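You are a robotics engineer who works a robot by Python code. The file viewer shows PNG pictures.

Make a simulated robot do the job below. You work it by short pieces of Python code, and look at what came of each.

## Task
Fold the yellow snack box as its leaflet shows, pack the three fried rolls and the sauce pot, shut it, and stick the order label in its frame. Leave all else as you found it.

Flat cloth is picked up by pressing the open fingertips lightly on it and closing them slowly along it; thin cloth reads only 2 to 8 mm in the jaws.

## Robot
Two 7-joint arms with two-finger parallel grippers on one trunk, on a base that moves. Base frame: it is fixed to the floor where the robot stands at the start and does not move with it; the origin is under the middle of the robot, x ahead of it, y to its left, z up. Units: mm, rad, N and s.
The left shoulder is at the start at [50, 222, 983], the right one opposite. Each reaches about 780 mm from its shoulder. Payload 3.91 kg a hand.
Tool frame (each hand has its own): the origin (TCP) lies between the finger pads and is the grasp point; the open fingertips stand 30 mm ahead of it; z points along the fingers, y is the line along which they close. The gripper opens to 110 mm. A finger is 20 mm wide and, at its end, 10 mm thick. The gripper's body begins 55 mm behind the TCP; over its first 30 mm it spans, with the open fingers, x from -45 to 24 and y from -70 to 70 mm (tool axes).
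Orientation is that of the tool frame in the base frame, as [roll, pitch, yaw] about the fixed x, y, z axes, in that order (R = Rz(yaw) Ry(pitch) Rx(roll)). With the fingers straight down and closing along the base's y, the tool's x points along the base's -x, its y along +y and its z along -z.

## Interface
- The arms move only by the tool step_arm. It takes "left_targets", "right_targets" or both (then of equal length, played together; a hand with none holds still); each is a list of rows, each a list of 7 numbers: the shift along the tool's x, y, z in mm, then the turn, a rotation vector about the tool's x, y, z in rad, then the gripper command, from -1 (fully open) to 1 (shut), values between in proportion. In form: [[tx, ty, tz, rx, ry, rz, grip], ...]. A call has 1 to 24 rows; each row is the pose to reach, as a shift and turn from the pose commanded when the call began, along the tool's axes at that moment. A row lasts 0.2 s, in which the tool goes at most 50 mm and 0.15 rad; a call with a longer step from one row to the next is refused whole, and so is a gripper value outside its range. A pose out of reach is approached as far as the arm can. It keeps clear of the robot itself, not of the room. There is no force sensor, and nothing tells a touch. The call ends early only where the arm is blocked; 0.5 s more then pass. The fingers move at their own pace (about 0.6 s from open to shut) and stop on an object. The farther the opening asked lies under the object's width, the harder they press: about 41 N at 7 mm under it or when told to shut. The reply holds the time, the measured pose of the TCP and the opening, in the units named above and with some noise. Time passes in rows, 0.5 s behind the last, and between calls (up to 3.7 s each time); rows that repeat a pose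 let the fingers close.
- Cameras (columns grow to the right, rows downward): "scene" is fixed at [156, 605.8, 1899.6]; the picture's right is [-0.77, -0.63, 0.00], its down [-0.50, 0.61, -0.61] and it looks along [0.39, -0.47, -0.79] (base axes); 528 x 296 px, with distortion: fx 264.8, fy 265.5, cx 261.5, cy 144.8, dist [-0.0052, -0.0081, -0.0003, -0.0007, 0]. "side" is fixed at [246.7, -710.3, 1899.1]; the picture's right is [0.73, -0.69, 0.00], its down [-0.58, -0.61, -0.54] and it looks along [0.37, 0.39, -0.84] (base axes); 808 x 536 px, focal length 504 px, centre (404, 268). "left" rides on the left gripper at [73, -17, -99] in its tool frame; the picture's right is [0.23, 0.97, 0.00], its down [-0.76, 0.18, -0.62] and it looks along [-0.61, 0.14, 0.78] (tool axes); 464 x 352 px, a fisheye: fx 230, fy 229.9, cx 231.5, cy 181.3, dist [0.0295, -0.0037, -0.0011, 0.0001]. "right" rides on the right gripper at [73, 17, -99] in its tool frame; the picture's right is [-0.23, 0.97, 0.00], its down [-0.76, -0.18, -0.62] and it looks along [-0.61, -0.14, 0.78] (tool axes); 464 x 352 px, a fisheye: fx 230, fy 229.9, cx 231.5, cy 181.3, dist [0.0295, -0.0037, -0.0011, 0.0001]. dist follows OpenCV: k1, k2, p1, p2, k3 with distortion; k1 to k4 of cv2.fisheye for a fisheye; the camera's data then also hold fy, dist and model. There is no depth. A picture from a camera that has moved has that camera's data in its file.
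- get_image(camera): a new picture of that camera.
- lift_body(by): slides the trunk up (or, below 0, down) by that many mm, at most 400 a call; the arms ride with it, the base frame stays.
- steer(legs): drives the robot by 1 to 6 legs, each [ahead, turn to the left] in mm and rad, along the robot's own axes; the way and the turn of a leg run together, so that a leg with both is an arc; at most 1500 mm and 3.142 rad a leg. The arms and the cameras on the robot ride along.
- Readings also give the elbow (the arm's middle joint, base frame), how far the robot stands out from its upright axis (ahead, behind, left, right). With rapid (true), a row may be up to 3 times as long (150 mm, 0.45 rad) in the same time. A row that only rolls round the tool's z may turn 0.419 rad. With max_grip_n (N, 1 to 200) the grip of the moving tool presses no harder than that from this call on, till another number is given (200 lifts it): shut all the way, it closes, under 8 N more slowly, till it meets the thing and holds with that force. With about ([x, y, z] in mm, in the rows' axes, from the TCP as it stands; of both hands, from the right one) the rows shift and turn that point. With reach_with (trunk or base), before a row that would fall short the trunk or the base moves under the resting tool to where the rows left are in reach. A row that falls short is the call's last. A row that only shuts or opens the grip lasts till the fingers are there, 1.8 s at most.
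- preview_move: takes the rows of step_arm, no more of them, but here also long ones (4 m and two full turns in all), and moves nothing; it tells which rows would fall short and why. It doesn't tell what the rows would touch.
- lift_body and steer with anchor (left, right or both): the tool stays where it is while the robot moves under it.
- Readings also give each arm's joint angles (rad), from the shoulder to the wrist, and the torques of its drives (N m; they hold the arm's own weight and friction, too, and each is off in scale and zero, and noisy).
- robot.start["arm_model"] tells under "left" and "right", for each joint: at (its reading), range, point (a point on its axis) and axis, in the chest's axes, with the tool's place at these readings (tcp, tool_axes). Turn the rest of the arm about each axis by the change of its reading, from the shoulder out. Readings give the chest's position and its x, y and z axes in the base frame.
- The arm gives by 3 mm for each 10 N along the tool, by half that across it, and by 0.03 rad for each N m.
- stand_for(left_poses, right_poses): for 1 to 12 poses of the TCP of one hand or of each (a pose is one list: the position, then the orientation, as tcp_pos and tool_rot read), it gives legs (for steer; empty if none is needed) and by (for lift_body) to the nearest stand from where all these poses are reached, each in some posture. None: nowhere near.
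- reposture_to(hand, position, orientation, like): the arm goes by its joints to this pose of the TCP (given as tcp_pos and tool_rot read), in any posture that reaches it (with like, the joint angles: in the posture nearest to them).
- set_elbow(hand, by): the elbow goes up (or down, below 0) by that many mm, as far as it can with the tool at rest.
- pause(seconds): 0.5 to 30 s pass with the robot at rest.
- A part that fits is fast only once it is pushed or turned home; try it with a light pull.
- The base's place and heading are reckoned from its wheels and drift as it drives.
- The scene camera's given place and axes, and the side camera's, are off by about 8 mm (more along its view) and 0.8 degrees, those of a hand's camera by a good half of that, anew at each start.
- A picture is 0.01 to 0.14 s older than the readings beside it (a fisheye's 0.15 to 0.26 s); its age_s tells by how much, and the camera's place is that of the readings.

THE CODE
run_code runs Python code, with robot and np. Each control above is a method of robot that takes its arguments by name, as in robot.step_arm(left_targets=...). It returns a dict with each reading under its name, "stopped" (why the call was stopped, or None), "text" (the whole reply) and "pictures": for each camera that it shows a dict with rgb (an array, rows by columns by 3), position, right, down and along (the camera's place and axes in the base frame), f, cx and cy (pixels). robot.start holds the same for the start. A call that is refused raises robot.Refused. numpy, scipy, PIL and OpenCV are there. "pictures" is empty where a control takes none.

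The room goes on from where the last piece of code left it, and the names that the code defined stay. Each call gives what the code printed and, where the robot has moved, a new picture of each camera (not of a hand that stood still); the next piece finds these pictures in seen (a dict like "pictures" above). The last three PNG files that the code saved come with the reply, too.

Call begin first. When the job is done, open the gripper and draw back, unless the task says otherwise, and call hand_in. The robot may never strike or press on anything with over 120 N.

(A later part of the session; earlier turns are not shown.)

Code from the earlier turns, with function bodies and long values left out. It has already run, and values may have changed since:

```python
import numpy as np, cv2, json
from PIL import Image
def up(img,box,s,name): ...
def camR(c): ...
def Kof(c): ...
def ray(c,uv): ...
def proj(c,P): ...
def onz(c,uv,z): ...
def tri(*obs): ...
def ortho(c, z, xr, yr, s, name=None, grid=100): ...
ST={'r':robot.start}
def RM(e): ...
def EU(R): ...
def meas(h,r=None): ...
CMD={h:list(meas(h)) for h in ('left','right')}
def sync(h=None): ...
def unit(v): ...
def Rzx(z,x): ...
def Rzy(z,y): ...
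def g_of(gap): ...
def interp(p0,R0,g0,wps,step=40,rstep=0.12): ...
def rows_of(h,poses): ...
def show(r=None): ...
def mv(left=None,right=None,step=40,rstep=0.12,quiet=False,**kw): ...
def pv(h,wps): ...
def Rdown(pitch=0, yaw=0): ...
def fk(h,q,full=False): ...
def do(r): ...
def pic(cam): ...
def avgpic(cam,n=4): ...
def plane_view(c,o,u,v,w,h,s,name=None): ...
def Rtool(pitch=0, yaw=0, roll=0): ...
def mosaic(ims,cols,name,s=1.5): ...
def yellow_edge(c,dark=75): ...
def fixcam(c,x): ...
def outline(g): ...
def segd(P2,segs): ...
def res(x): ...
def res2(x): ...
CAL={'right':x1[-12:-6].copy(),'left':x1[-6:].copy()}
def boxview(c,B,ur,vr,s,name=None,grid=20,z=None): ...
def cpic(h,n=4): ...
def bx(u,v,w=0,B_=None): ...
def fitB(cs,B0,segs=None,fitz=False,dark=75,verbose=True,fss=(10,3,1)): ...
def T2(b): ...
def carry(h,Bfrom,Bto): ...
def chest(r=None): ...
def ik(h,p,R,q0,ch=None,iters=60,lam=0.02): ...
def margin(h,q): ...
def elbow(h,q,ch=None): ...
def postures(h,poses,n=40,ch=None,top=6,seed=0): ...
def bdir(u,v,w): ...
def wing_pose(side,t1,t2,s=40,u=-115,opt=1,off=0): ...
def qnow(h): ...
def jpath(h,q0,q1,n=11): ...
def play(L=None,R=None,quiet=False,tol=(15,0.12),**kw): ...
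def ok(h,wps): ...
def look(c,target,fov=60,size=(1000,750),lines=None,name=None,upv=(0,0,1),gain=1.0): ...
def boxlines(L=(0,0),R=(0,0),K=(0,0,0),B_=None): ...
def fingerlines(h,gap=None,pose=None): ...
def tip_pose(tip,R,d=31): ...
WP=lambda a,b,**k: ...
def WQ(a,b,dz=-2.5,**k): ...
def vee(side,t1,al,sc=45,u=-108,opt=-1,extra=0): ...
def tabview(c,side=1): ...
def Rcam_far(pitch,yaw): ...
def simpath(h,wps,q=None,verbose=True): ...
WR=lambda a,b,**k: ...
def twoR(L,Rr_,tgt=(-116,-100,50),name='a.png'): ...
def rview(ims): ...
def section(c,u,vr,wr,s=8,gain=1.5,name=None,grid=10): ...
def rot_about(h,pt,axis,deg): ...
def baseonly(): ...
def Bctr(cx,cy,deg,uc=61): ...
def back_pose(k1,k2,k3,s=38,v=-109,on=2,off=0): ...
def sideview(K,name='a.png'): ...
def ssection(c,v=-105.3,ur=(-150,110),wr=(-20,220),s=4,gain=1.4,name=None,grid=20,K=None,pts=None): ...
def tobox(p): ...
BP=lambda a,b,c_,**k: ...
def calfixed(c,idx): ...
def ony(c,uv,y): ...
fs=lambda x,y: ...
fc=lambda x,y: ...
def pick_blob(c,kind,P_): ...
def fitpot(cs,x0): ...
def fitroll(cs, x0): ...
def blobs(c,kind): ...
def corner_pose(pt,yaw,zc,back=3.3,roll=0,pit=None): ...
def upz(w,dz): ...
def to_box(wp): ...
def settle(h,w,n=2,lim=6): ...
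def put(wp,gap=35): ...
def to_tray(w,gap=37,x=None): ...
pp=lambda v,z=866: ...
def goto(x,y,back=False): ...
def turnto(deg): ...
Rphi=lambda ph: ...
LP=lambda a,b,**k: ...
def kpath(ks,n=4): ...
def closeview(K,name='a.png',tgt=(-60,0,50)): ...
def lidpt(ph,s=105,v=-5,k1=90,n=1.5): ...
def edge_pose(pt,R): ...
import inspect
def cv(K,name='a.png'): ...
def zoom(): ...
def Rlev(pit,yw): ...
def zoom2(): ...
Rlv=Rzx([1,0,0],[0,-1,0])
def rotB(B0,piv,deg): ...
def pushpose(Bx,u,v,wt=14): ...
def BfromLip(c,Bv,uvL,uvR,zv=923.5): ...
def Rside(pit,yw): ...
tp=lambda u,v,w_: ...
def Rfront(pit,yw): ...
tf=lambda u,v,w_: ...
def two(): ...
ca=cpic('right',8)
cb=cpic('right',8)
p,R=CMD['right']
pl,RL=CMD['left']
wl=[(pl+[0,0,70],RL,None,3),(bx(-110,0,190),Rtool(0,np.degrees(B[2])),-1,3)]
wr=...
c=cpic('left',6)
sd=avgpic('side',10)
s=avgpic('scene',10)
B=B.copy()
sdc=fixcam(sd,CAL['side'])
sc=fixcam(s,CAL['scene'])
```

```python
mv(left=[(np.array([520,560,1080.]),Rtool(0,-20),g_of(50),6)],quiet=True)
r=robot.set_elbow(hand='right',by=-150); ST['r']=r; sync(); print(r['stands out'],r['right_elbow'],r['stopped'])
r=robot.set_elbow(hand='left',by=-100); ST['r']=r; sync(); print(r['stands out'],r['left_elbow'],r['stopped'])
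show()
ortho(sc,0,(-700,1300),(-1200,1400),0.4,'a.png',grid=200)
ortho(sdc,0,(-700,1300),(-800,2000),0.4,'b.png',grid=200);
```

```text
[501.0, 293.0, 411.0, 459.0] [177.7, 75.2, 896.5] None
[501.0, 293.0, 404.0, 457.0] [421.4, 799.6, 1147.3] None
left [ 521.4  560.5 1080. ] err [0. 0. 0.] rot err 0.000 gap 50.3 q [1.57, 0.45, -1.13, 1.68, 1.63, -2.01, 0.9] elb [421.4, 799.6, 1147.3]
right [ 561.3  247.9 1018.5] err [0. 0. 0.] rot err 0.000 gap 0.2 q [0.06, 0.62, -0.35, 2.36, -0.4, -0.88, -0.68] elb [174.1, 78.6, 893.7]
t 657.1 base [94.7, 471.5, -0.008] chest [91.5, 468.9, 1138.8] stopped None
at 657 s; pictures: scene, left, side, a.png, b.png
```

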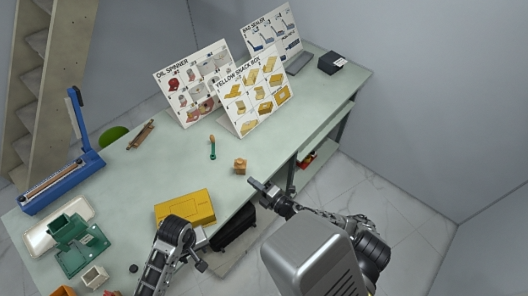

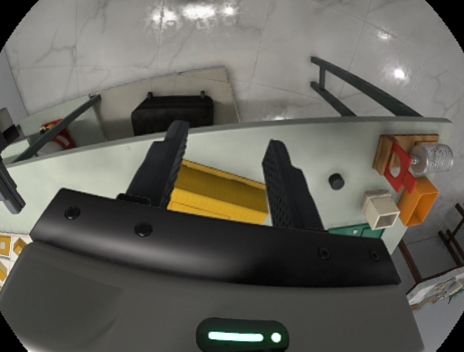

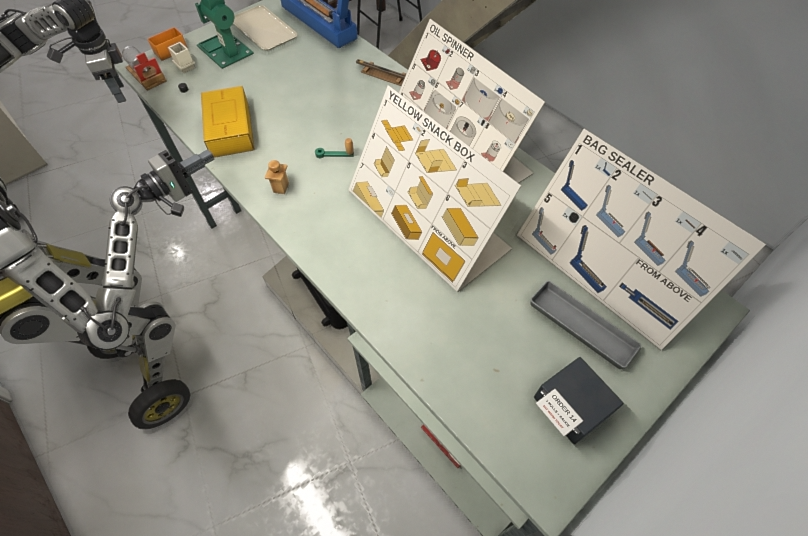

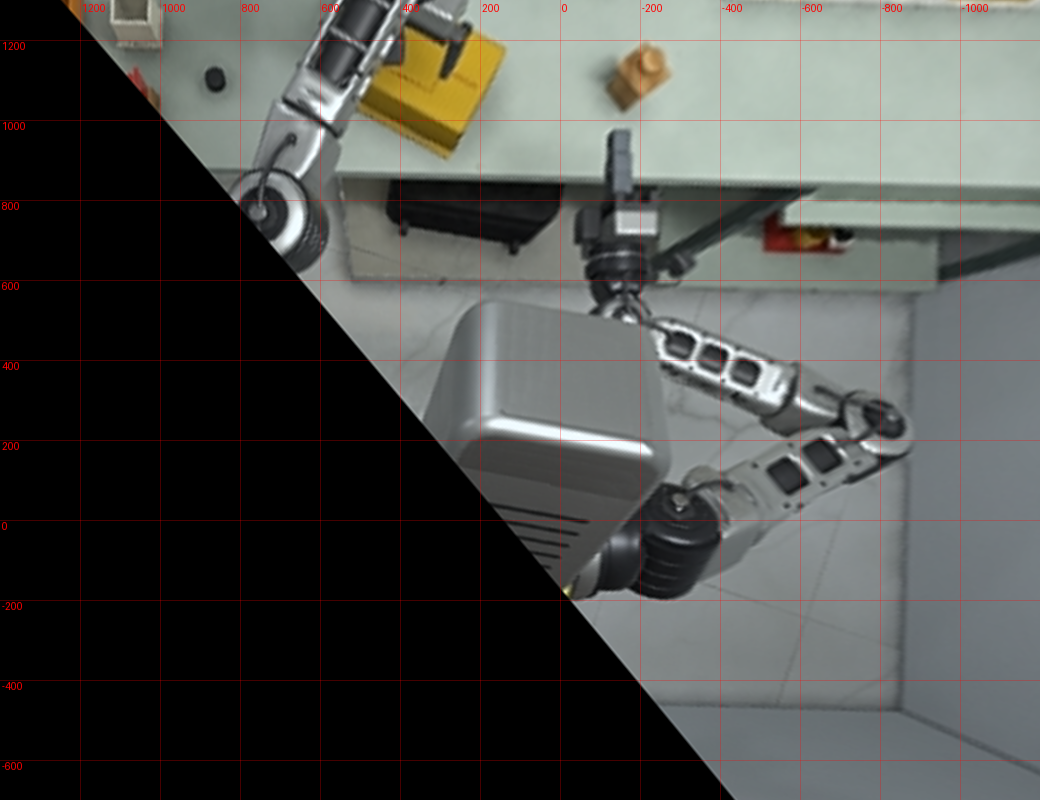

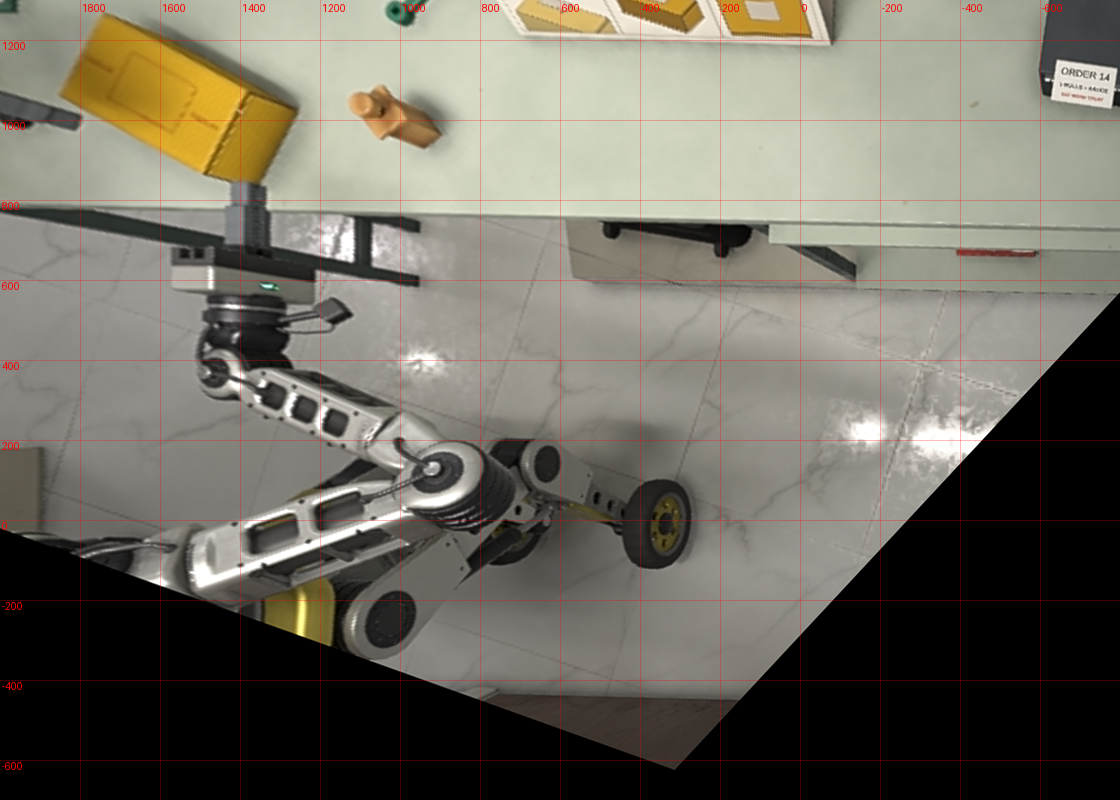

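```python
r=robot.lift_body(by=85); ST['r']=r; sync(); print(r['stands out'],r['stopped'],r['right_elbow'])
goto(90,-190,back=True)
show()
```

```text
[501.0, 293.0, 403.0, 456.0] None [174.0, 78.4, 974.7]
[82.2, -198.4, 1.552] None
left [  -6.7  230.6 1165. ] err [0. 0. 0.] rot err 0.000 gap 50.3 q [1.58, 0.44, -1.13, 1.67, 1.63, -2.01, 0.9] elb [-250.8, 133.9, 1231.9]
right [ 305.3  265.5 1104.2] err [0. 0. 0.] rot err 0.000 gap 0.2 q [0.06, 0.62, -0.34, 2.36, -0.39, -0.88, -0.68] elb [470.2, -122.7, 977.7]
t 666.3 base [82.2, -198.4, 1.552] chest [78.4, -199.7, 1221.8] stopped None
at 666 s; pictures: scene, right, left, side
```

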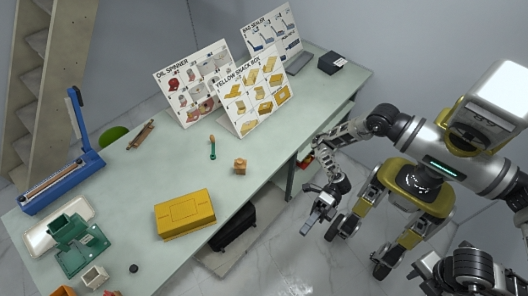

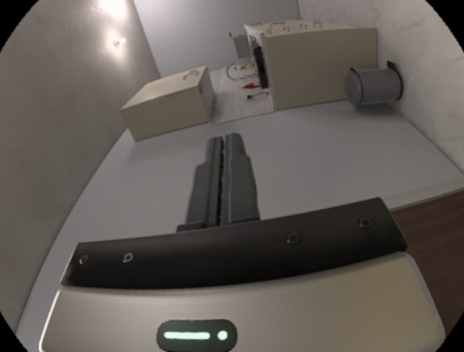

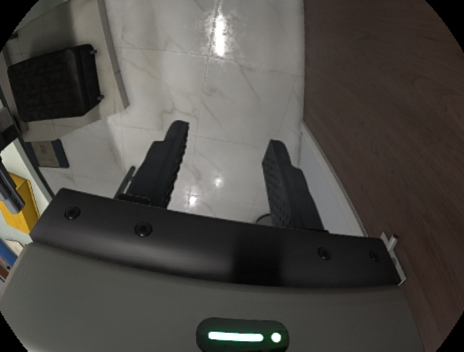

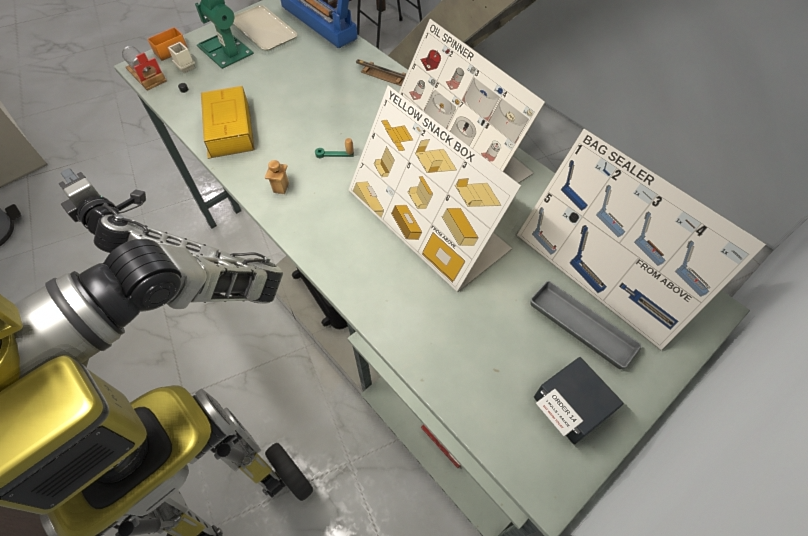

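```python
turnto(-8)
r=robot.lift_body(by=-85); ST['r']=r; sync()
def Rlab(pit,yaw):
    a=np.radians(pit); b=np.radians(yaw)
    return Rzx([np.cos(b)*np.cos(a),np.sin(b)*np.cos(a),-np.sin(a)],[np.sin(b),-np.cos(b),0])
wps=[(np.array([570,-620,1020.]),Rlab(10,-10),-1,4)]
ok('right',wps); mv(right=wps)
c2=cpic('right',6); look(c2,(730,-725,940),80,size=(1200,900),name='a.png',gain=1.4)
c=cpic('left',6); look(c,(830,-100,1000),80,size=(1200,900),name='b.png');
```

```text
[80.0, -197.2, -0.088] None
left [ 513.5 -142.9 1078.9] err [ 0.3  0.2 -0.4] rot err 0.002 gap 50.3 q [1.57, 0.44, -1.13, 1.68, 1.62, -2.0, 0.91] elb [433.7, 105.9, 1148.2]
right [ 568.6 -618.1 1018.3] err [-1.4  1.9 -1.7] rot err 0.004 gap 109.9 q [0.09, 1.03, -0.09, 2.08, 0.13, -0.73, -0.63] elb [120.9, -683.3, 989.4]
t 674.3 base [80.0, -197.2, -0.086] chest [78.2, -201.0, 1139.8] stopped None
at 674 s; pictures: scene, right, left, side, a.png, b.png
```

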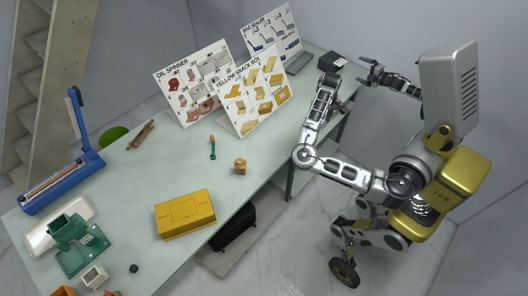

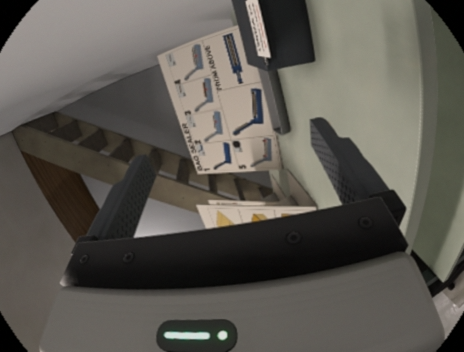

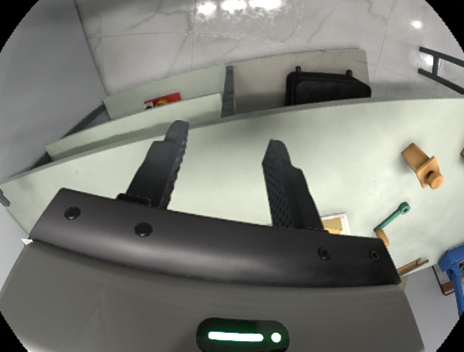

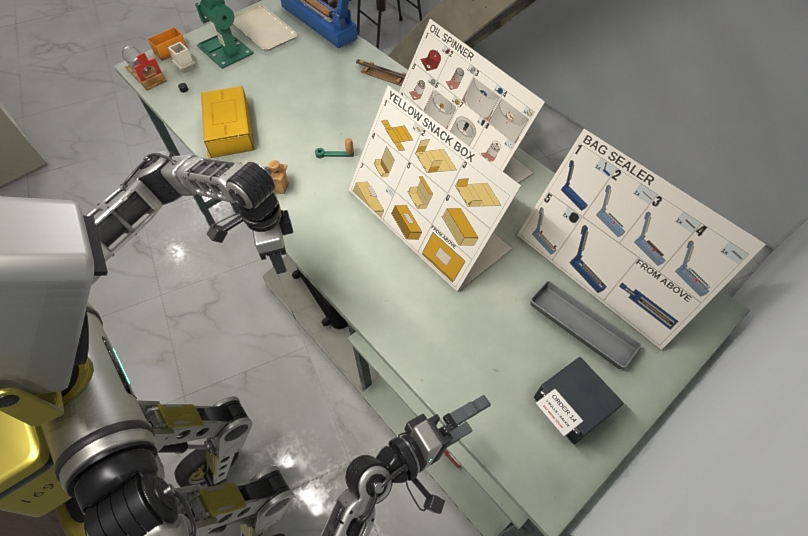

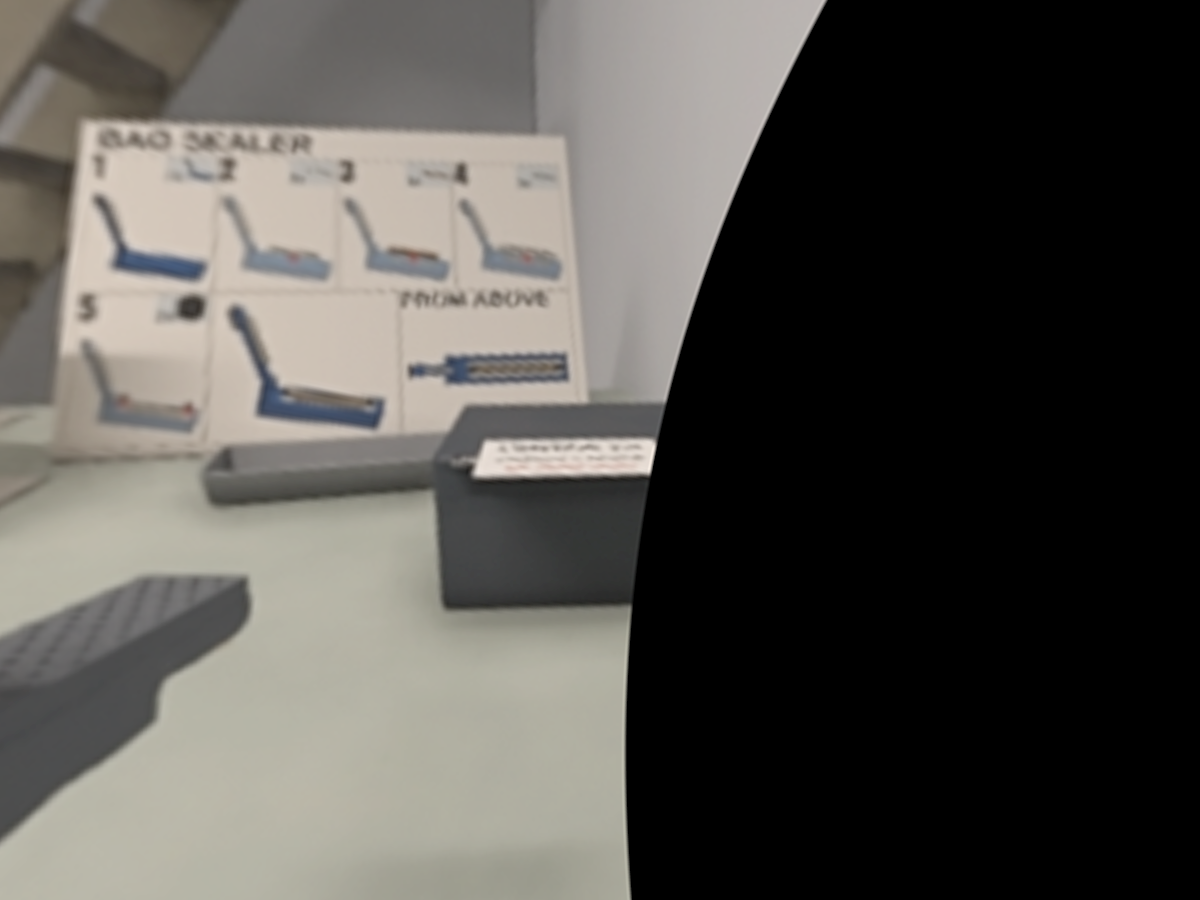

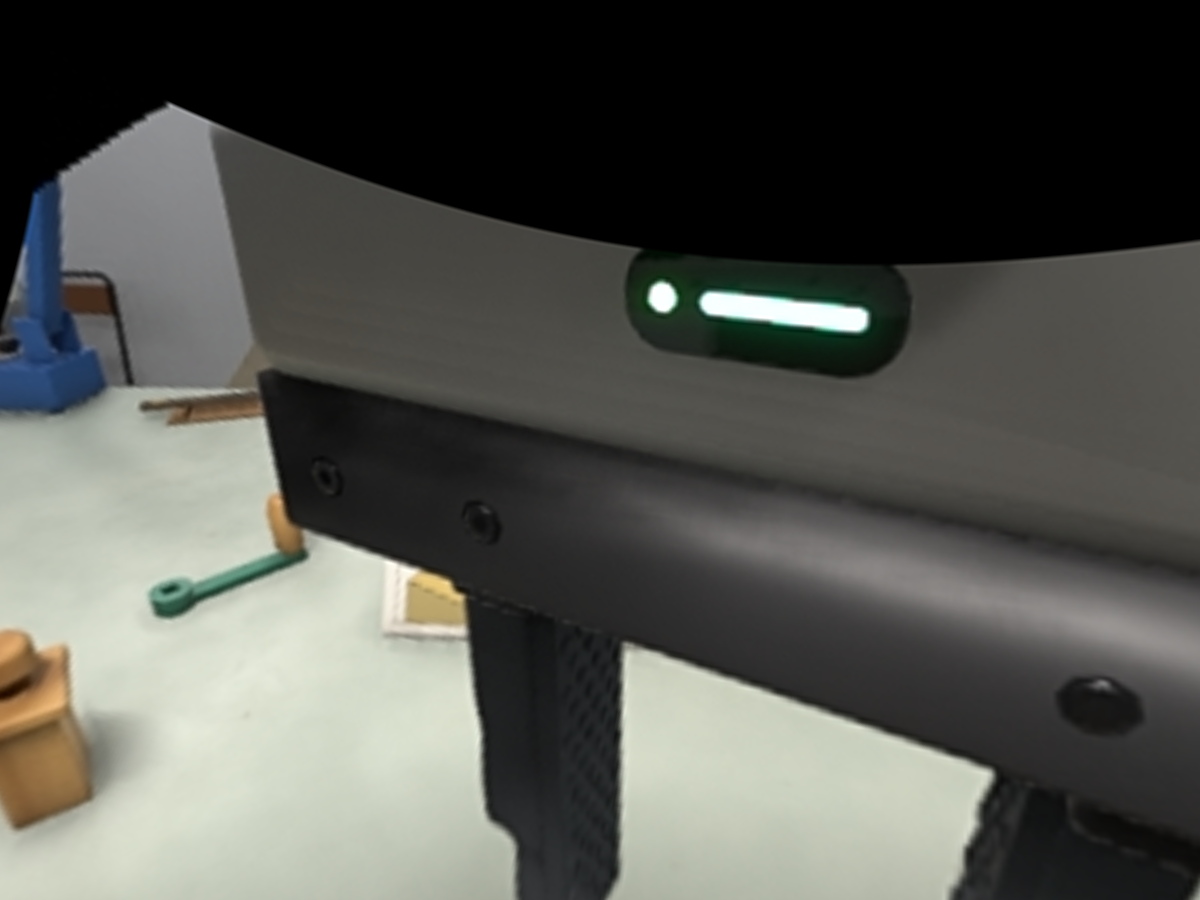

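```python
vA=look(c2,(730,-725,940),80,size=(1200,900)); cA=c2
print('disp front-left bottom',onz(vA,(444,607),858))
P0=onz(vA,(444,607),858)
for z in (935,940,944,948): print(z,'top-left',onz(vA,(437,463),z),'label NL',onz(vA,(472,478),z),'label FL',onz(vA,(486,439),z))
sdc=fixcam(avgpic('side',6),CAL['side'])
p,R=meas('right'); top=p+R@[0,-66,31]; print('upper fingertip',top)
ortho(sdc,top[2],(450,800),(-900,-500),2.5,'a.png',grid=20);
```

```text
disp front-left bottom [[ 764.96 -657.52  858.  ]]
935 top-left [[ 740.06 -659.85  935.  ]] label NL [[ 717.29 -673.63  935.  ]] label FL [[ 775.63 -680.35  935.  ]]
940 top-left [[ 722.7  -660.81  940.  ]] label NL [[ 701.32 -673.75  940.  ]] label FL [[ 756.1  -680.06  940.  ]]
944 top-left [[ 708.81 -661.57  944.  ]] label NL [[ 688.55 -673.84  944.  ]] label FL [[ 740.48 -679.82  944.  ]]
948 top-left [[ 694.93 -662.34  948.  ]] label NL [[ 675.77 -673.94  948.  ]] label FL [[ 724.85 -679.59  948.  ]]
upper fingertip [ 610.17 -625.43 1077.76]
at 674 s; pictures: a.png
```

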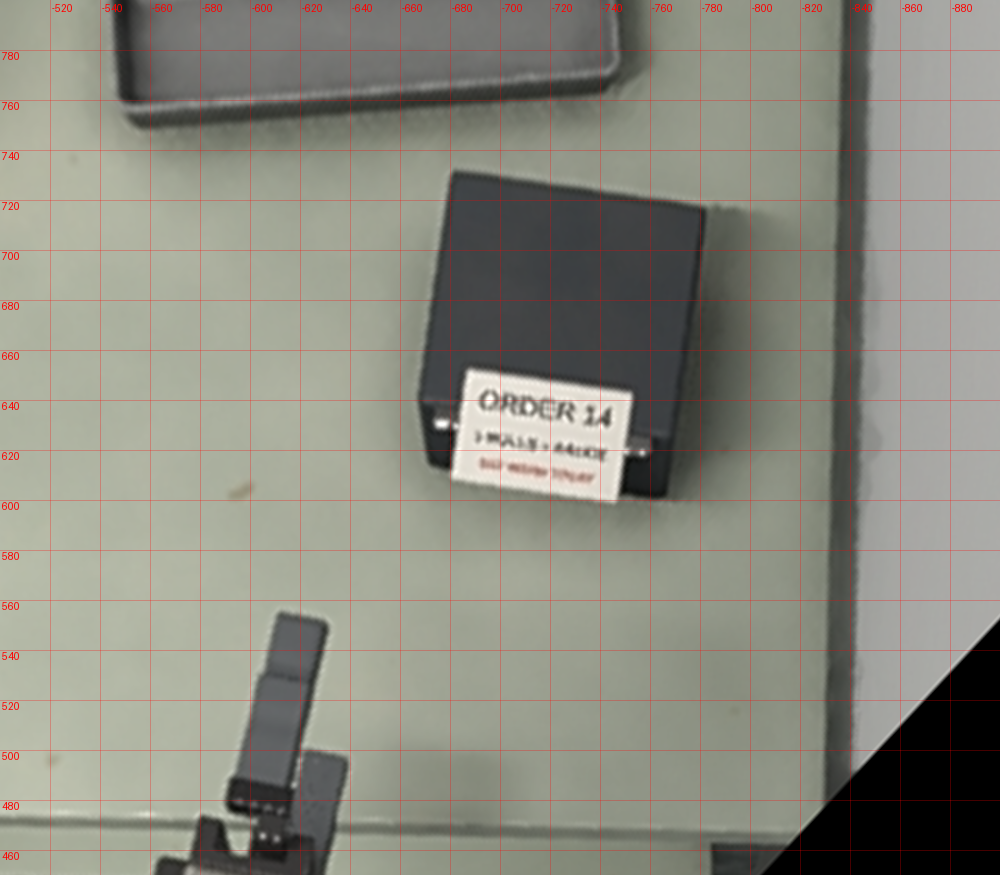

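```python
r=robot.set_elbow(hand='right',by=-80); ST['r']=r; sync(); print(r['right_elbow'])
Rg=Rlab(0,-5)
mv(right=[(np.array([650,-700,1000.]),Rg,g_of(60),5)],step=25)
cB=cpic('right',6); vB=look(cB,(740,-712,930),60,size=(1000,700),name='a.png',gain=1.4)
mv(right=[(np.array([650,-700,955.]),Rg,None,4)],step=25)
cC=cpic('right',6); vC=look(cC,(740,-712,930),60,size=(1000,700),name='b.png',gain=1.4); print(cB['position'],cC['position'])
```

```text
[136.4, -612.3, 907.6]
left [ 513.5 -142.8 1078.9] err [ 0.   0.2 -0.2] rot err 0.004 gap 50.3 q [1.57, 0.44, -1.13, 1.67, 1.63, -2.01, 0.91] elb [432.6, 101.9, 1149.7]
right [ 650.  -701.5 1002.7] err [ 0.  -1.5  2.7] rot err 0.008 gap 91.6 q [0.35, 0.86, -0.15, 1.49, 0.64, -0.19, -1.34] elb [178.6, -656.1, 957.0]
t 676.9 base [80.0, -197.2, -0.086] chest [78.0, -200.7, 1138.3] stopped None
left [ 513.6 -142.9 1078.9] err [ 0.1  0.1 -0.2] rot err 0.004 gap 50.3 q [1.57, 0.44, -1.13, 1.67, 1.63, -2.01, 0.91] elb [432.6, 101.9, 1149.7]
right [ 649.4 -700.   957. ] err [-0.6  0.   2. ] rot err 0.001 gap 60.3 q [0.32, 0.82, -0.19, 1.42, 0.61, -0.08, -1.34] elb [174.8, -646.9, 949.7]
t 679.8 base [80.1, -197.2, -0.086] chest [78.1, -200.7, 1138.3] stopped None
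[ 542.62 -767.3   981.8 ] [ 542.52 -767.28  937.81]
at 680 s; pictures: scene, right, side, a.png, b.png
```

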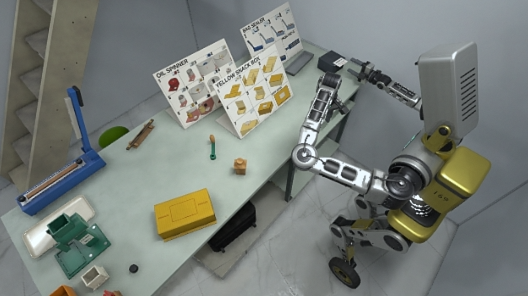

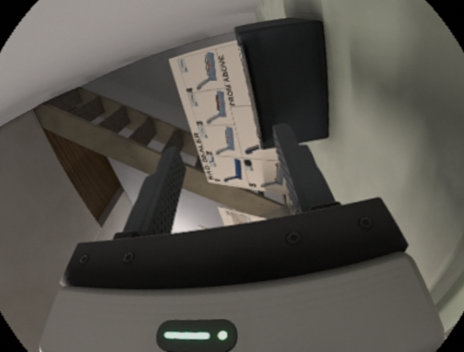

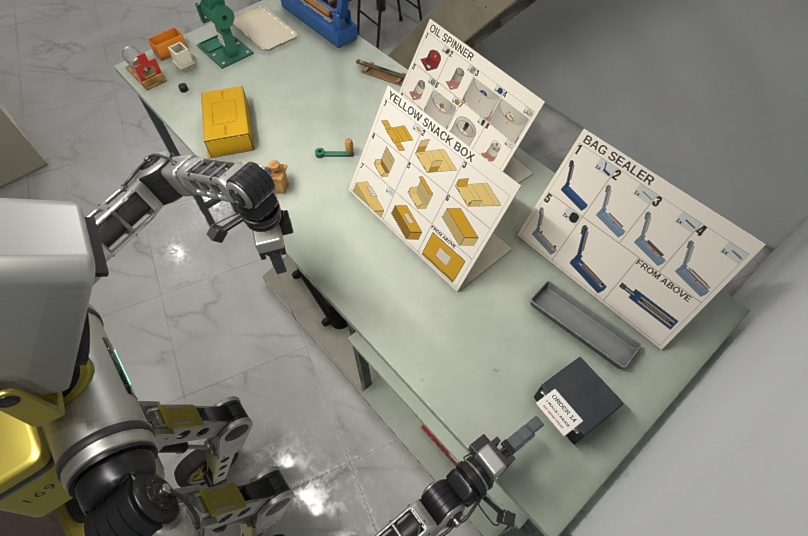

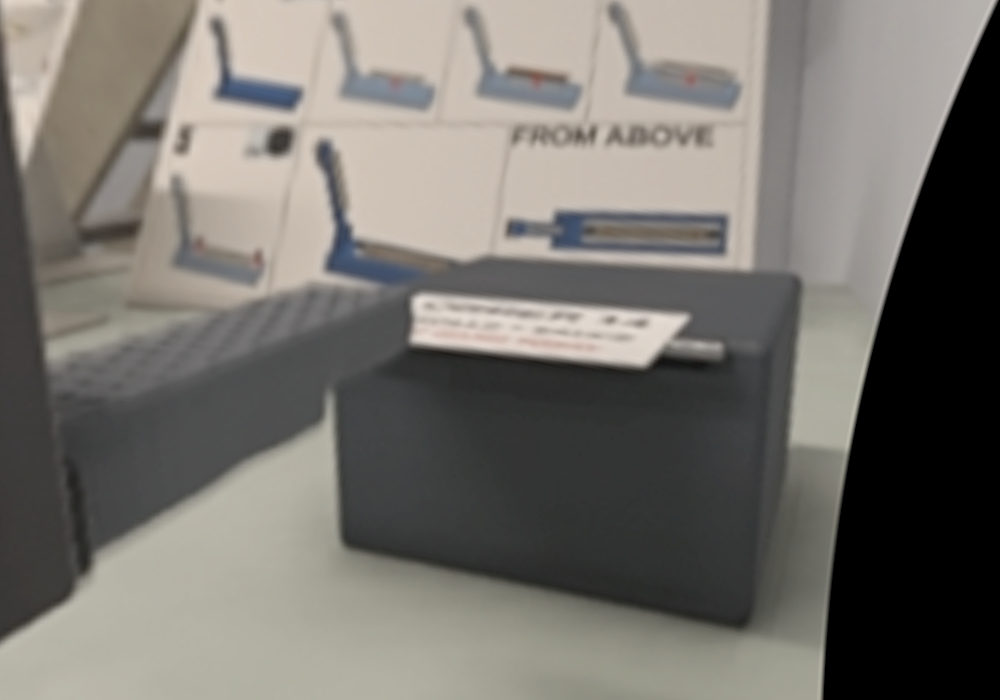

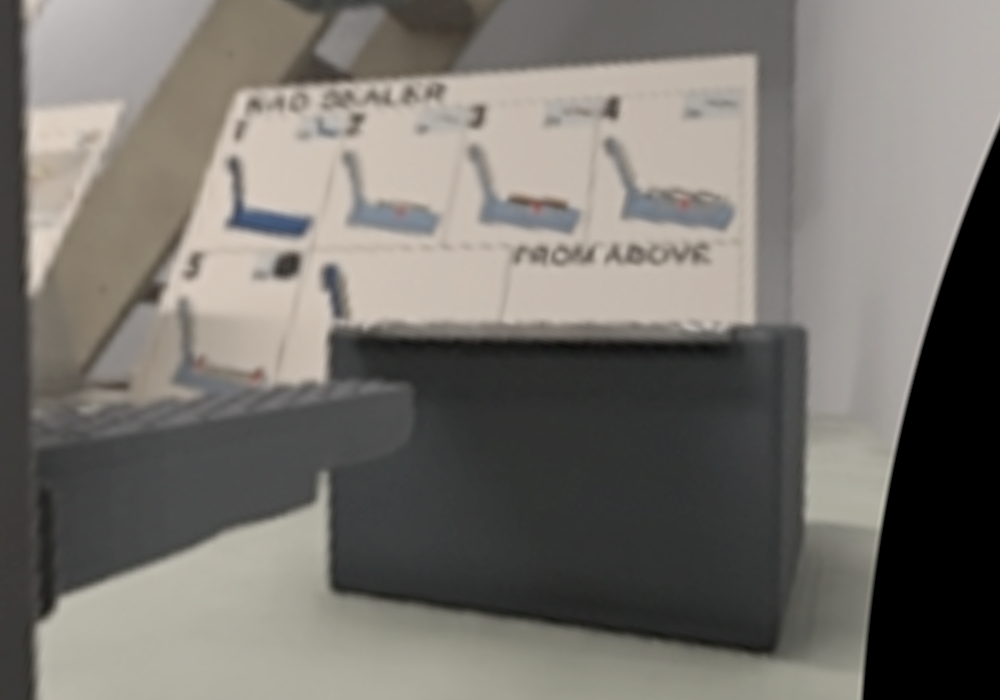

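```python
for z in (934,936): print(z,[onz(vB,q,z)[0][:2] for q in ((412,345),(649,367),(690,314),(412,294))],'A',[onz(vA,q,z)[0][:2] for q in ((472,478),(486,439))])
print('bottom',[onz(vB,q,858)[0][:2] for q in ((343,546),(747,626))],[onz(vC,q,858)[0][:2] for q in ((334,590),(775,652))])
print('tri NL',tri((vA,(472,478)),(vB,(412,345))),'tri FL',tri((vA,(486,439)),(vB,(412,294))))
print('tri bottom',tri((vA,(444,607)),(vB,(343,546)),(vC,(334,590))))
sdc=fixcam(avgpic('side',6),CAL['side'])
p,R=meas('right'); top=p+R@[0,-41,31]; print('upper fingertip',top)
ortho(sdc,top[2]-3,(560,740),(-800,-640),4,'a.png',grid=10); ortho(sdc,936,(600,780),(-800,-640),4,'b.png',grid=10);
```

```text
934 [array([ 723.81, -695.46]), array([ 719.19, -750.18]), array([ 776.73, -754.91]), array([ 784.21, -671.95])] A [array([ 720.49, -673.6 ]), array([ 779.53, -680.4 ])]
936 [array([ 716.23, -698.47]), array([ 711.8 , -750.89]), array([ 766.94, -755.43]), array([ 774.1 , -675.94])] A [array([ 714.1 , -673.65]), array([ 771.72, -680.29])]
bottom [array([ 764.21, -655.03]), array([ 751.64, -774.93])] [array([ 770.68, -652.98]), array([ 756.25, -775.54])]
tri NL (array([ 778.41, -673.39,  917.75]), [1.8, 1.8]) tri FL (array([ 763.39, -680.16,  938.13]), [0.0, 0.0])
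tri bottom (array([ 758.98, -658.11,  861.39]), [0.4, 0.5, 0.9])
upper fingertip [ 680.25 -702.74  998.02]
at 680 s; pictures: a.png, b.png
```

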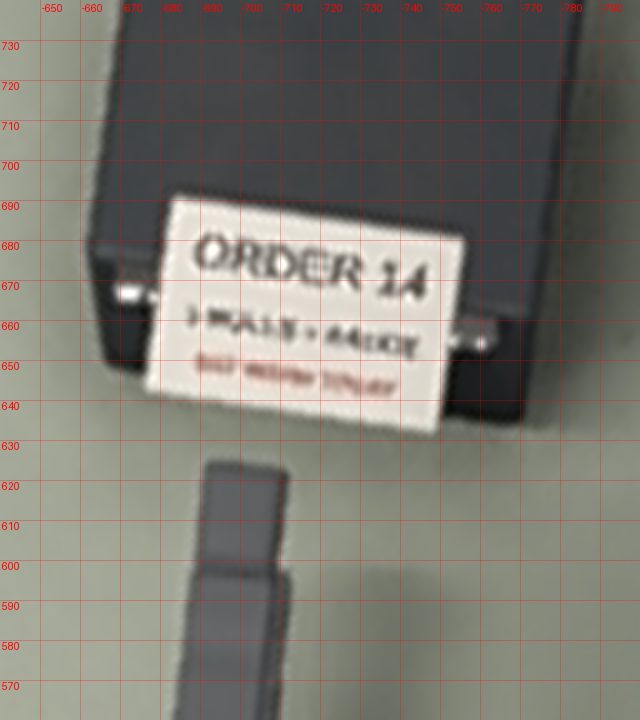

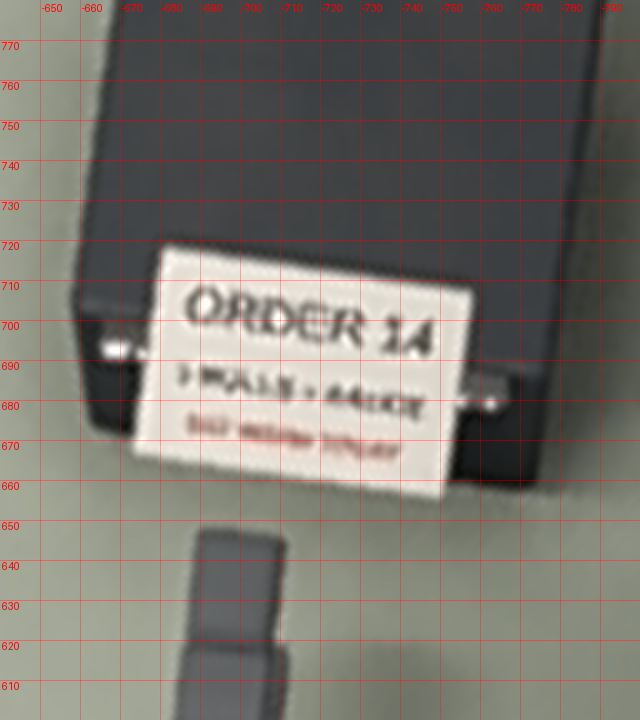

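```python
r=robot.set_elbow(hand='right',by=-60); ST['r']=r; sync(); print(r['right_elbow'],r['right_joint angles'])
Rg=Rlab(5,-7); E=np.array([717,-713,936.])
gp=lambda d,dz=0: tip_pose(E+d*Rlab(0,-7)[:,2]+[0,0,dz],Rg)
wps=[(*gp(-12,5),g_of(26),4)]
ok('right',wps); mv(right=wps,step=15,max_grip_n=40)
offr=settle('right',gp(-12,0)); show(); print(offr)
cD=cpic('right',8); vD=look(cD,(720,-712,930),50,size=(1000,700),name='a.png',gain=1.6)
sdc=fixcam(avgpic('side',6),CAL['side']); ortho(sdc,936,(500,780),(-860,-620),3.5,'b.png',grid=20);
```

```text
[205.3, -567.8, 891.6] [0.339, 0.445, 0.267, 1.415, 1.168, -0.429, -2.368]
left [ 513.5 -142.9 1078.9] err [ 0.   0.1 -0.1] rot err 0.000 gap 50.3 q [1.58, 0.44, -1.13, 1.67, 1.63, -2.01, 0.91] elb [432.6, 101.9, 1149.7]
right [ 673.7 -707.   944.6] err [-0.74  0.77  0.9 ] rot err 0.006 gap 26.2 q [0.44, 0.42, 0.24, 1.31, 0.98, -0.46, -2.25] elb [231.7, -560.6, 900.2]
t 682.6 base [80.1, -197.2, -0.086] chest [79.1, -201.2, 1135.6] stopped None
left [ 513.5 -142.9 1078.9] err [ 0.   0.1 -0.1] rot err 0.000 gap 50.3 q [1.58, 0.44, -1.13, 1.67, 1.63, -2.01, 0.91] elb [432.6, 101.9, 1149.7]
right [ 673.7 -707.   939.6] err [-0.74  0.77  0.9 ] rot err 0.005 gap 26.2 q [0.43, 0.42, 0.24, 1.3, 1.0, -0.45, -2.27] elb [228.9, -563.1, 899.2]
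t 683.3 base [80.1, -197.2, -0.086] chest [79.1, -201.3, 1135.6] stopped None
[0. 0. 0.]
at 683 s; pictures: scene, right, side, a.png, b.png
```

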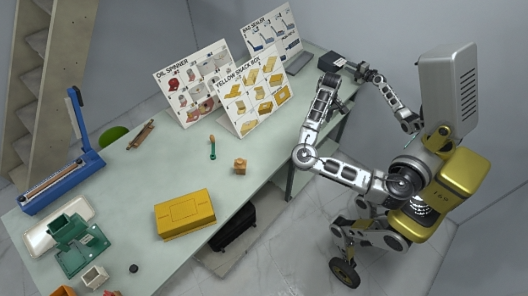

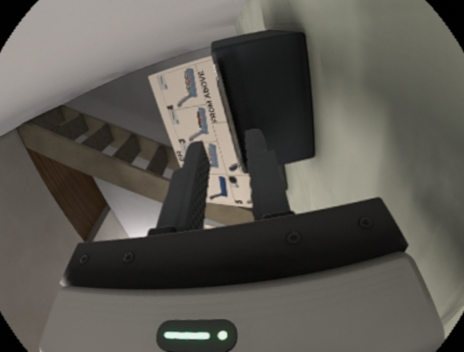

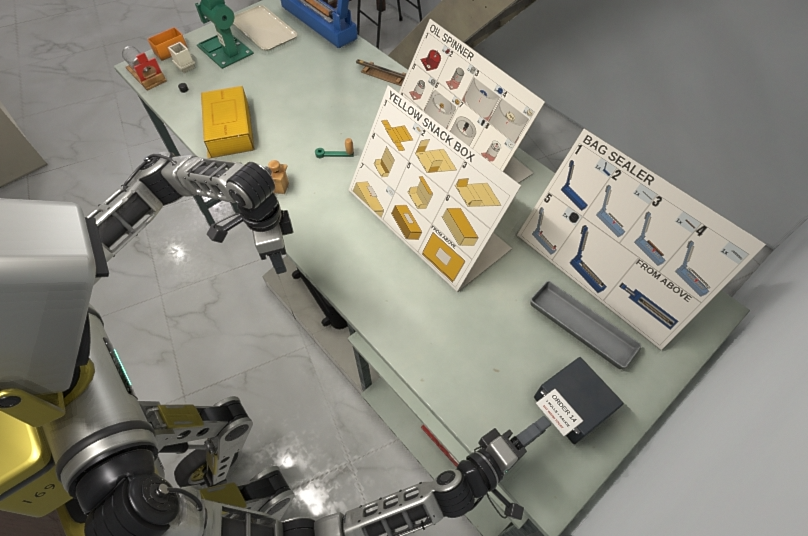

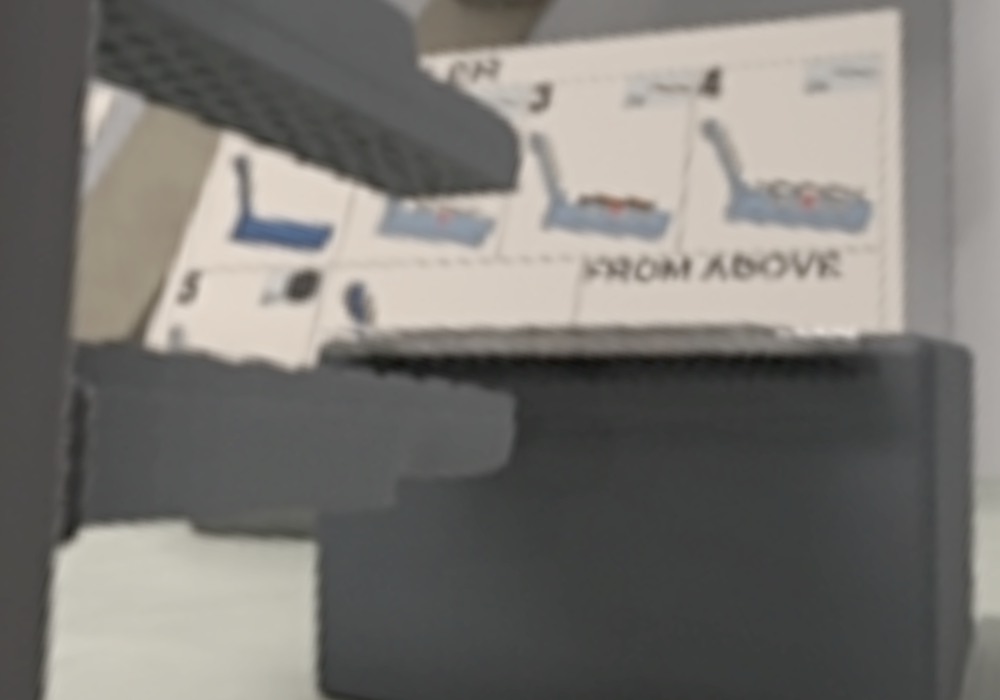

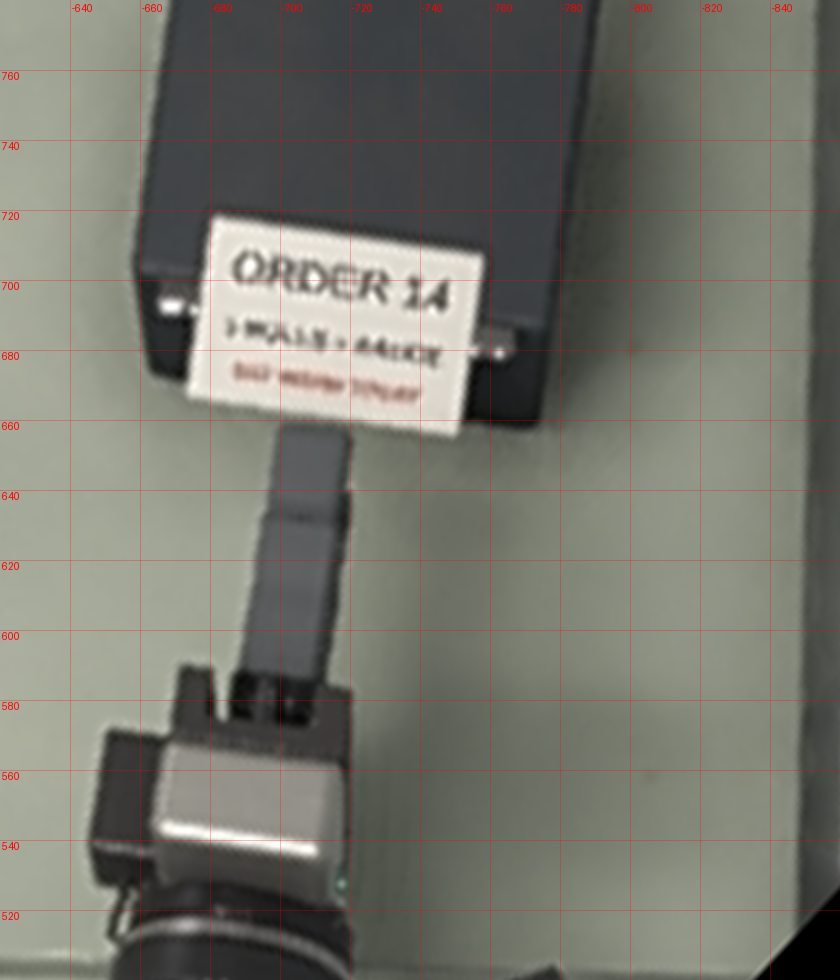

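```python
E=np.array([715.5,-715,931.5])
mv(right=[(*gp(-10),None,2),(*gp(14),None,4)],step=8)
def lv():
    cD=cpic('right',8); a=look(cD,(730,-714,930),50,size=(900,700),gain=1.6)['drawn']
    sdc=fixcam(avgpic('side',6),CAL['side']); b=np.array(ortho(sdc,936,(580,780),(-820,-620),3.5,grid=20))
    Image.fromarray(np.hstack([a,b[:700]])).save('a.png')
lv()
```

```text
left [ 513.5 -142.9 1078.9] err [ 0.   0.1 -0.1] rot err 0.000 gap 50.3 q [1.58, 0.44, -1.13, 1.67, 1.63, -2.01, 0.91] elb [432.6, 101.9, 1149.7]
right [ 698.  -712.6  935.4] err [-0.74  0.34  1.2 ] rot err 0.006 gap 26.2 q [0.53, 0.44, 0.17, 1.14, 1.12, -0.39, -2.39] elb [247.9, -571.8, 917.0]
t 685.0 base [80.0, -197.2, -0.086] chest [79.0, -201.3, 1135.6] stopped None
at 685 s; pictures: scene, right, side, a.png
```

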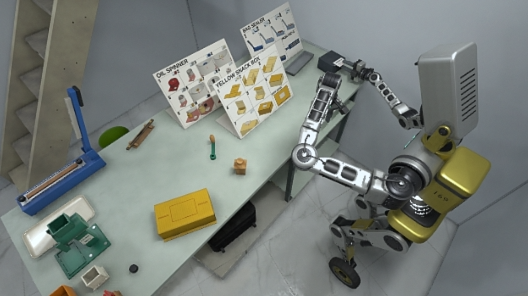

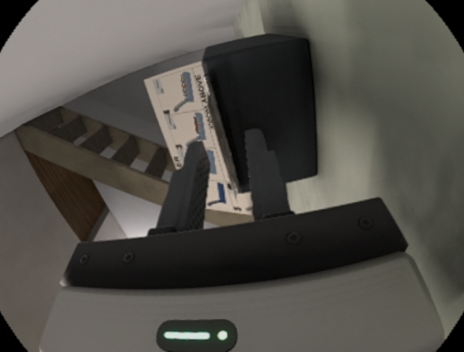

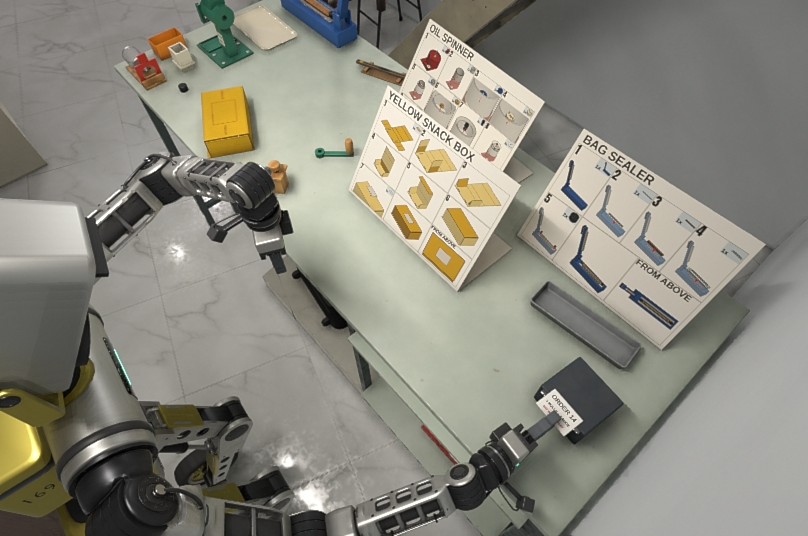

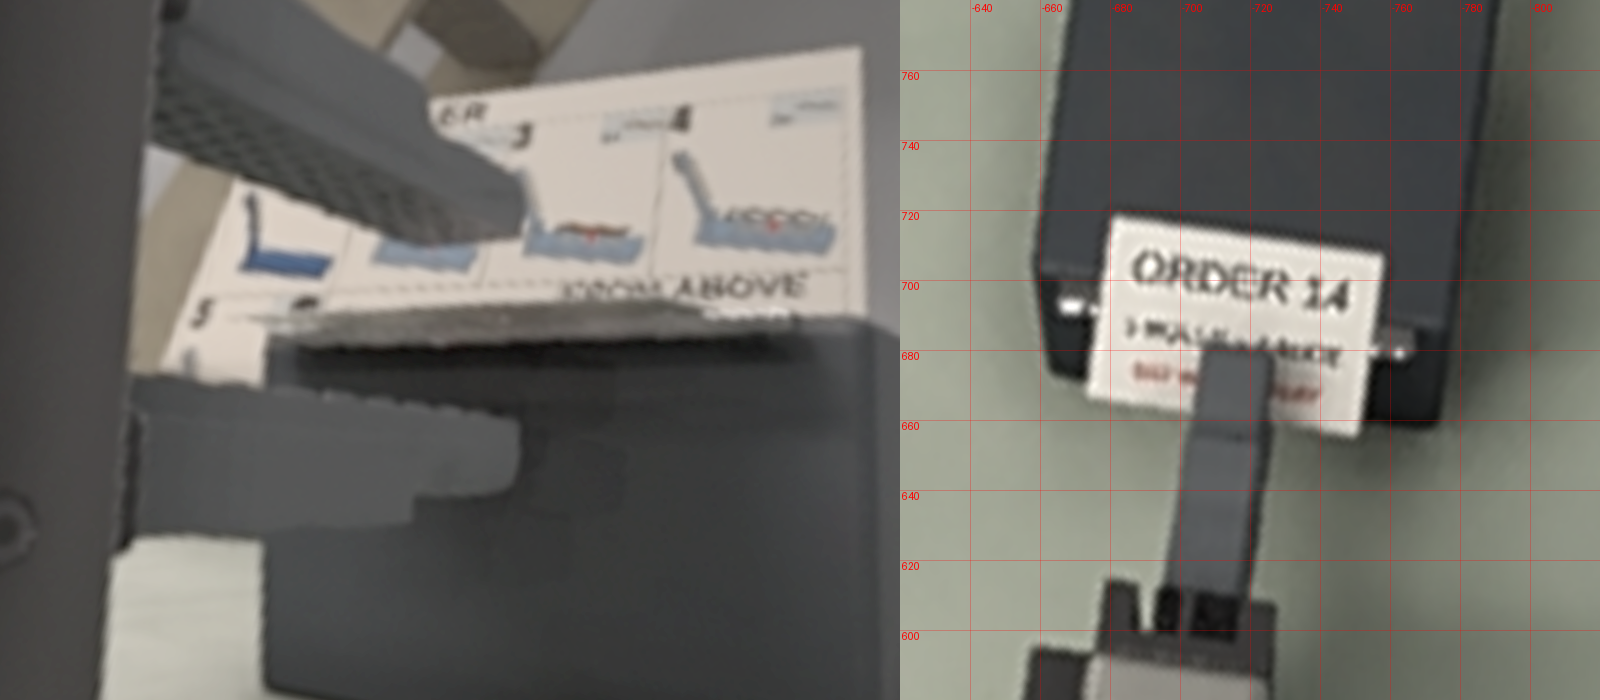

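```python
mv(right=[(*gp(14,1.7),g_of(10),3)],step=8,quiet=True)
mv(right=[(None,None,1,4)],max_grip_n=25)
lv()
```

```text
left [ 513.3 -142.7 1078.9] err [-0.2  0.3 -0.1] rot err 0.000 gap 50.3 q [1.58, 0.44, -1.13, 1.67, 1.63, -2.01, 0.91] elb [432.6, 101.9, 1149.7]
right [ 698.3 -712.6  937.8] err [-0.44  0.34  1.9 ] rot err 0.014 gap 0.0 q [0.53, 0.44, 0.17, 1.15, 1.12, -0.39, -2.39] elb [247.9, -571.8, 917.0]
t 687.2 base [80.1, -197.2, -0.086] chest [78.8, -201.1, 1135.6] stopped None
at 687 s; pictures: scene, right, side, a.png
```

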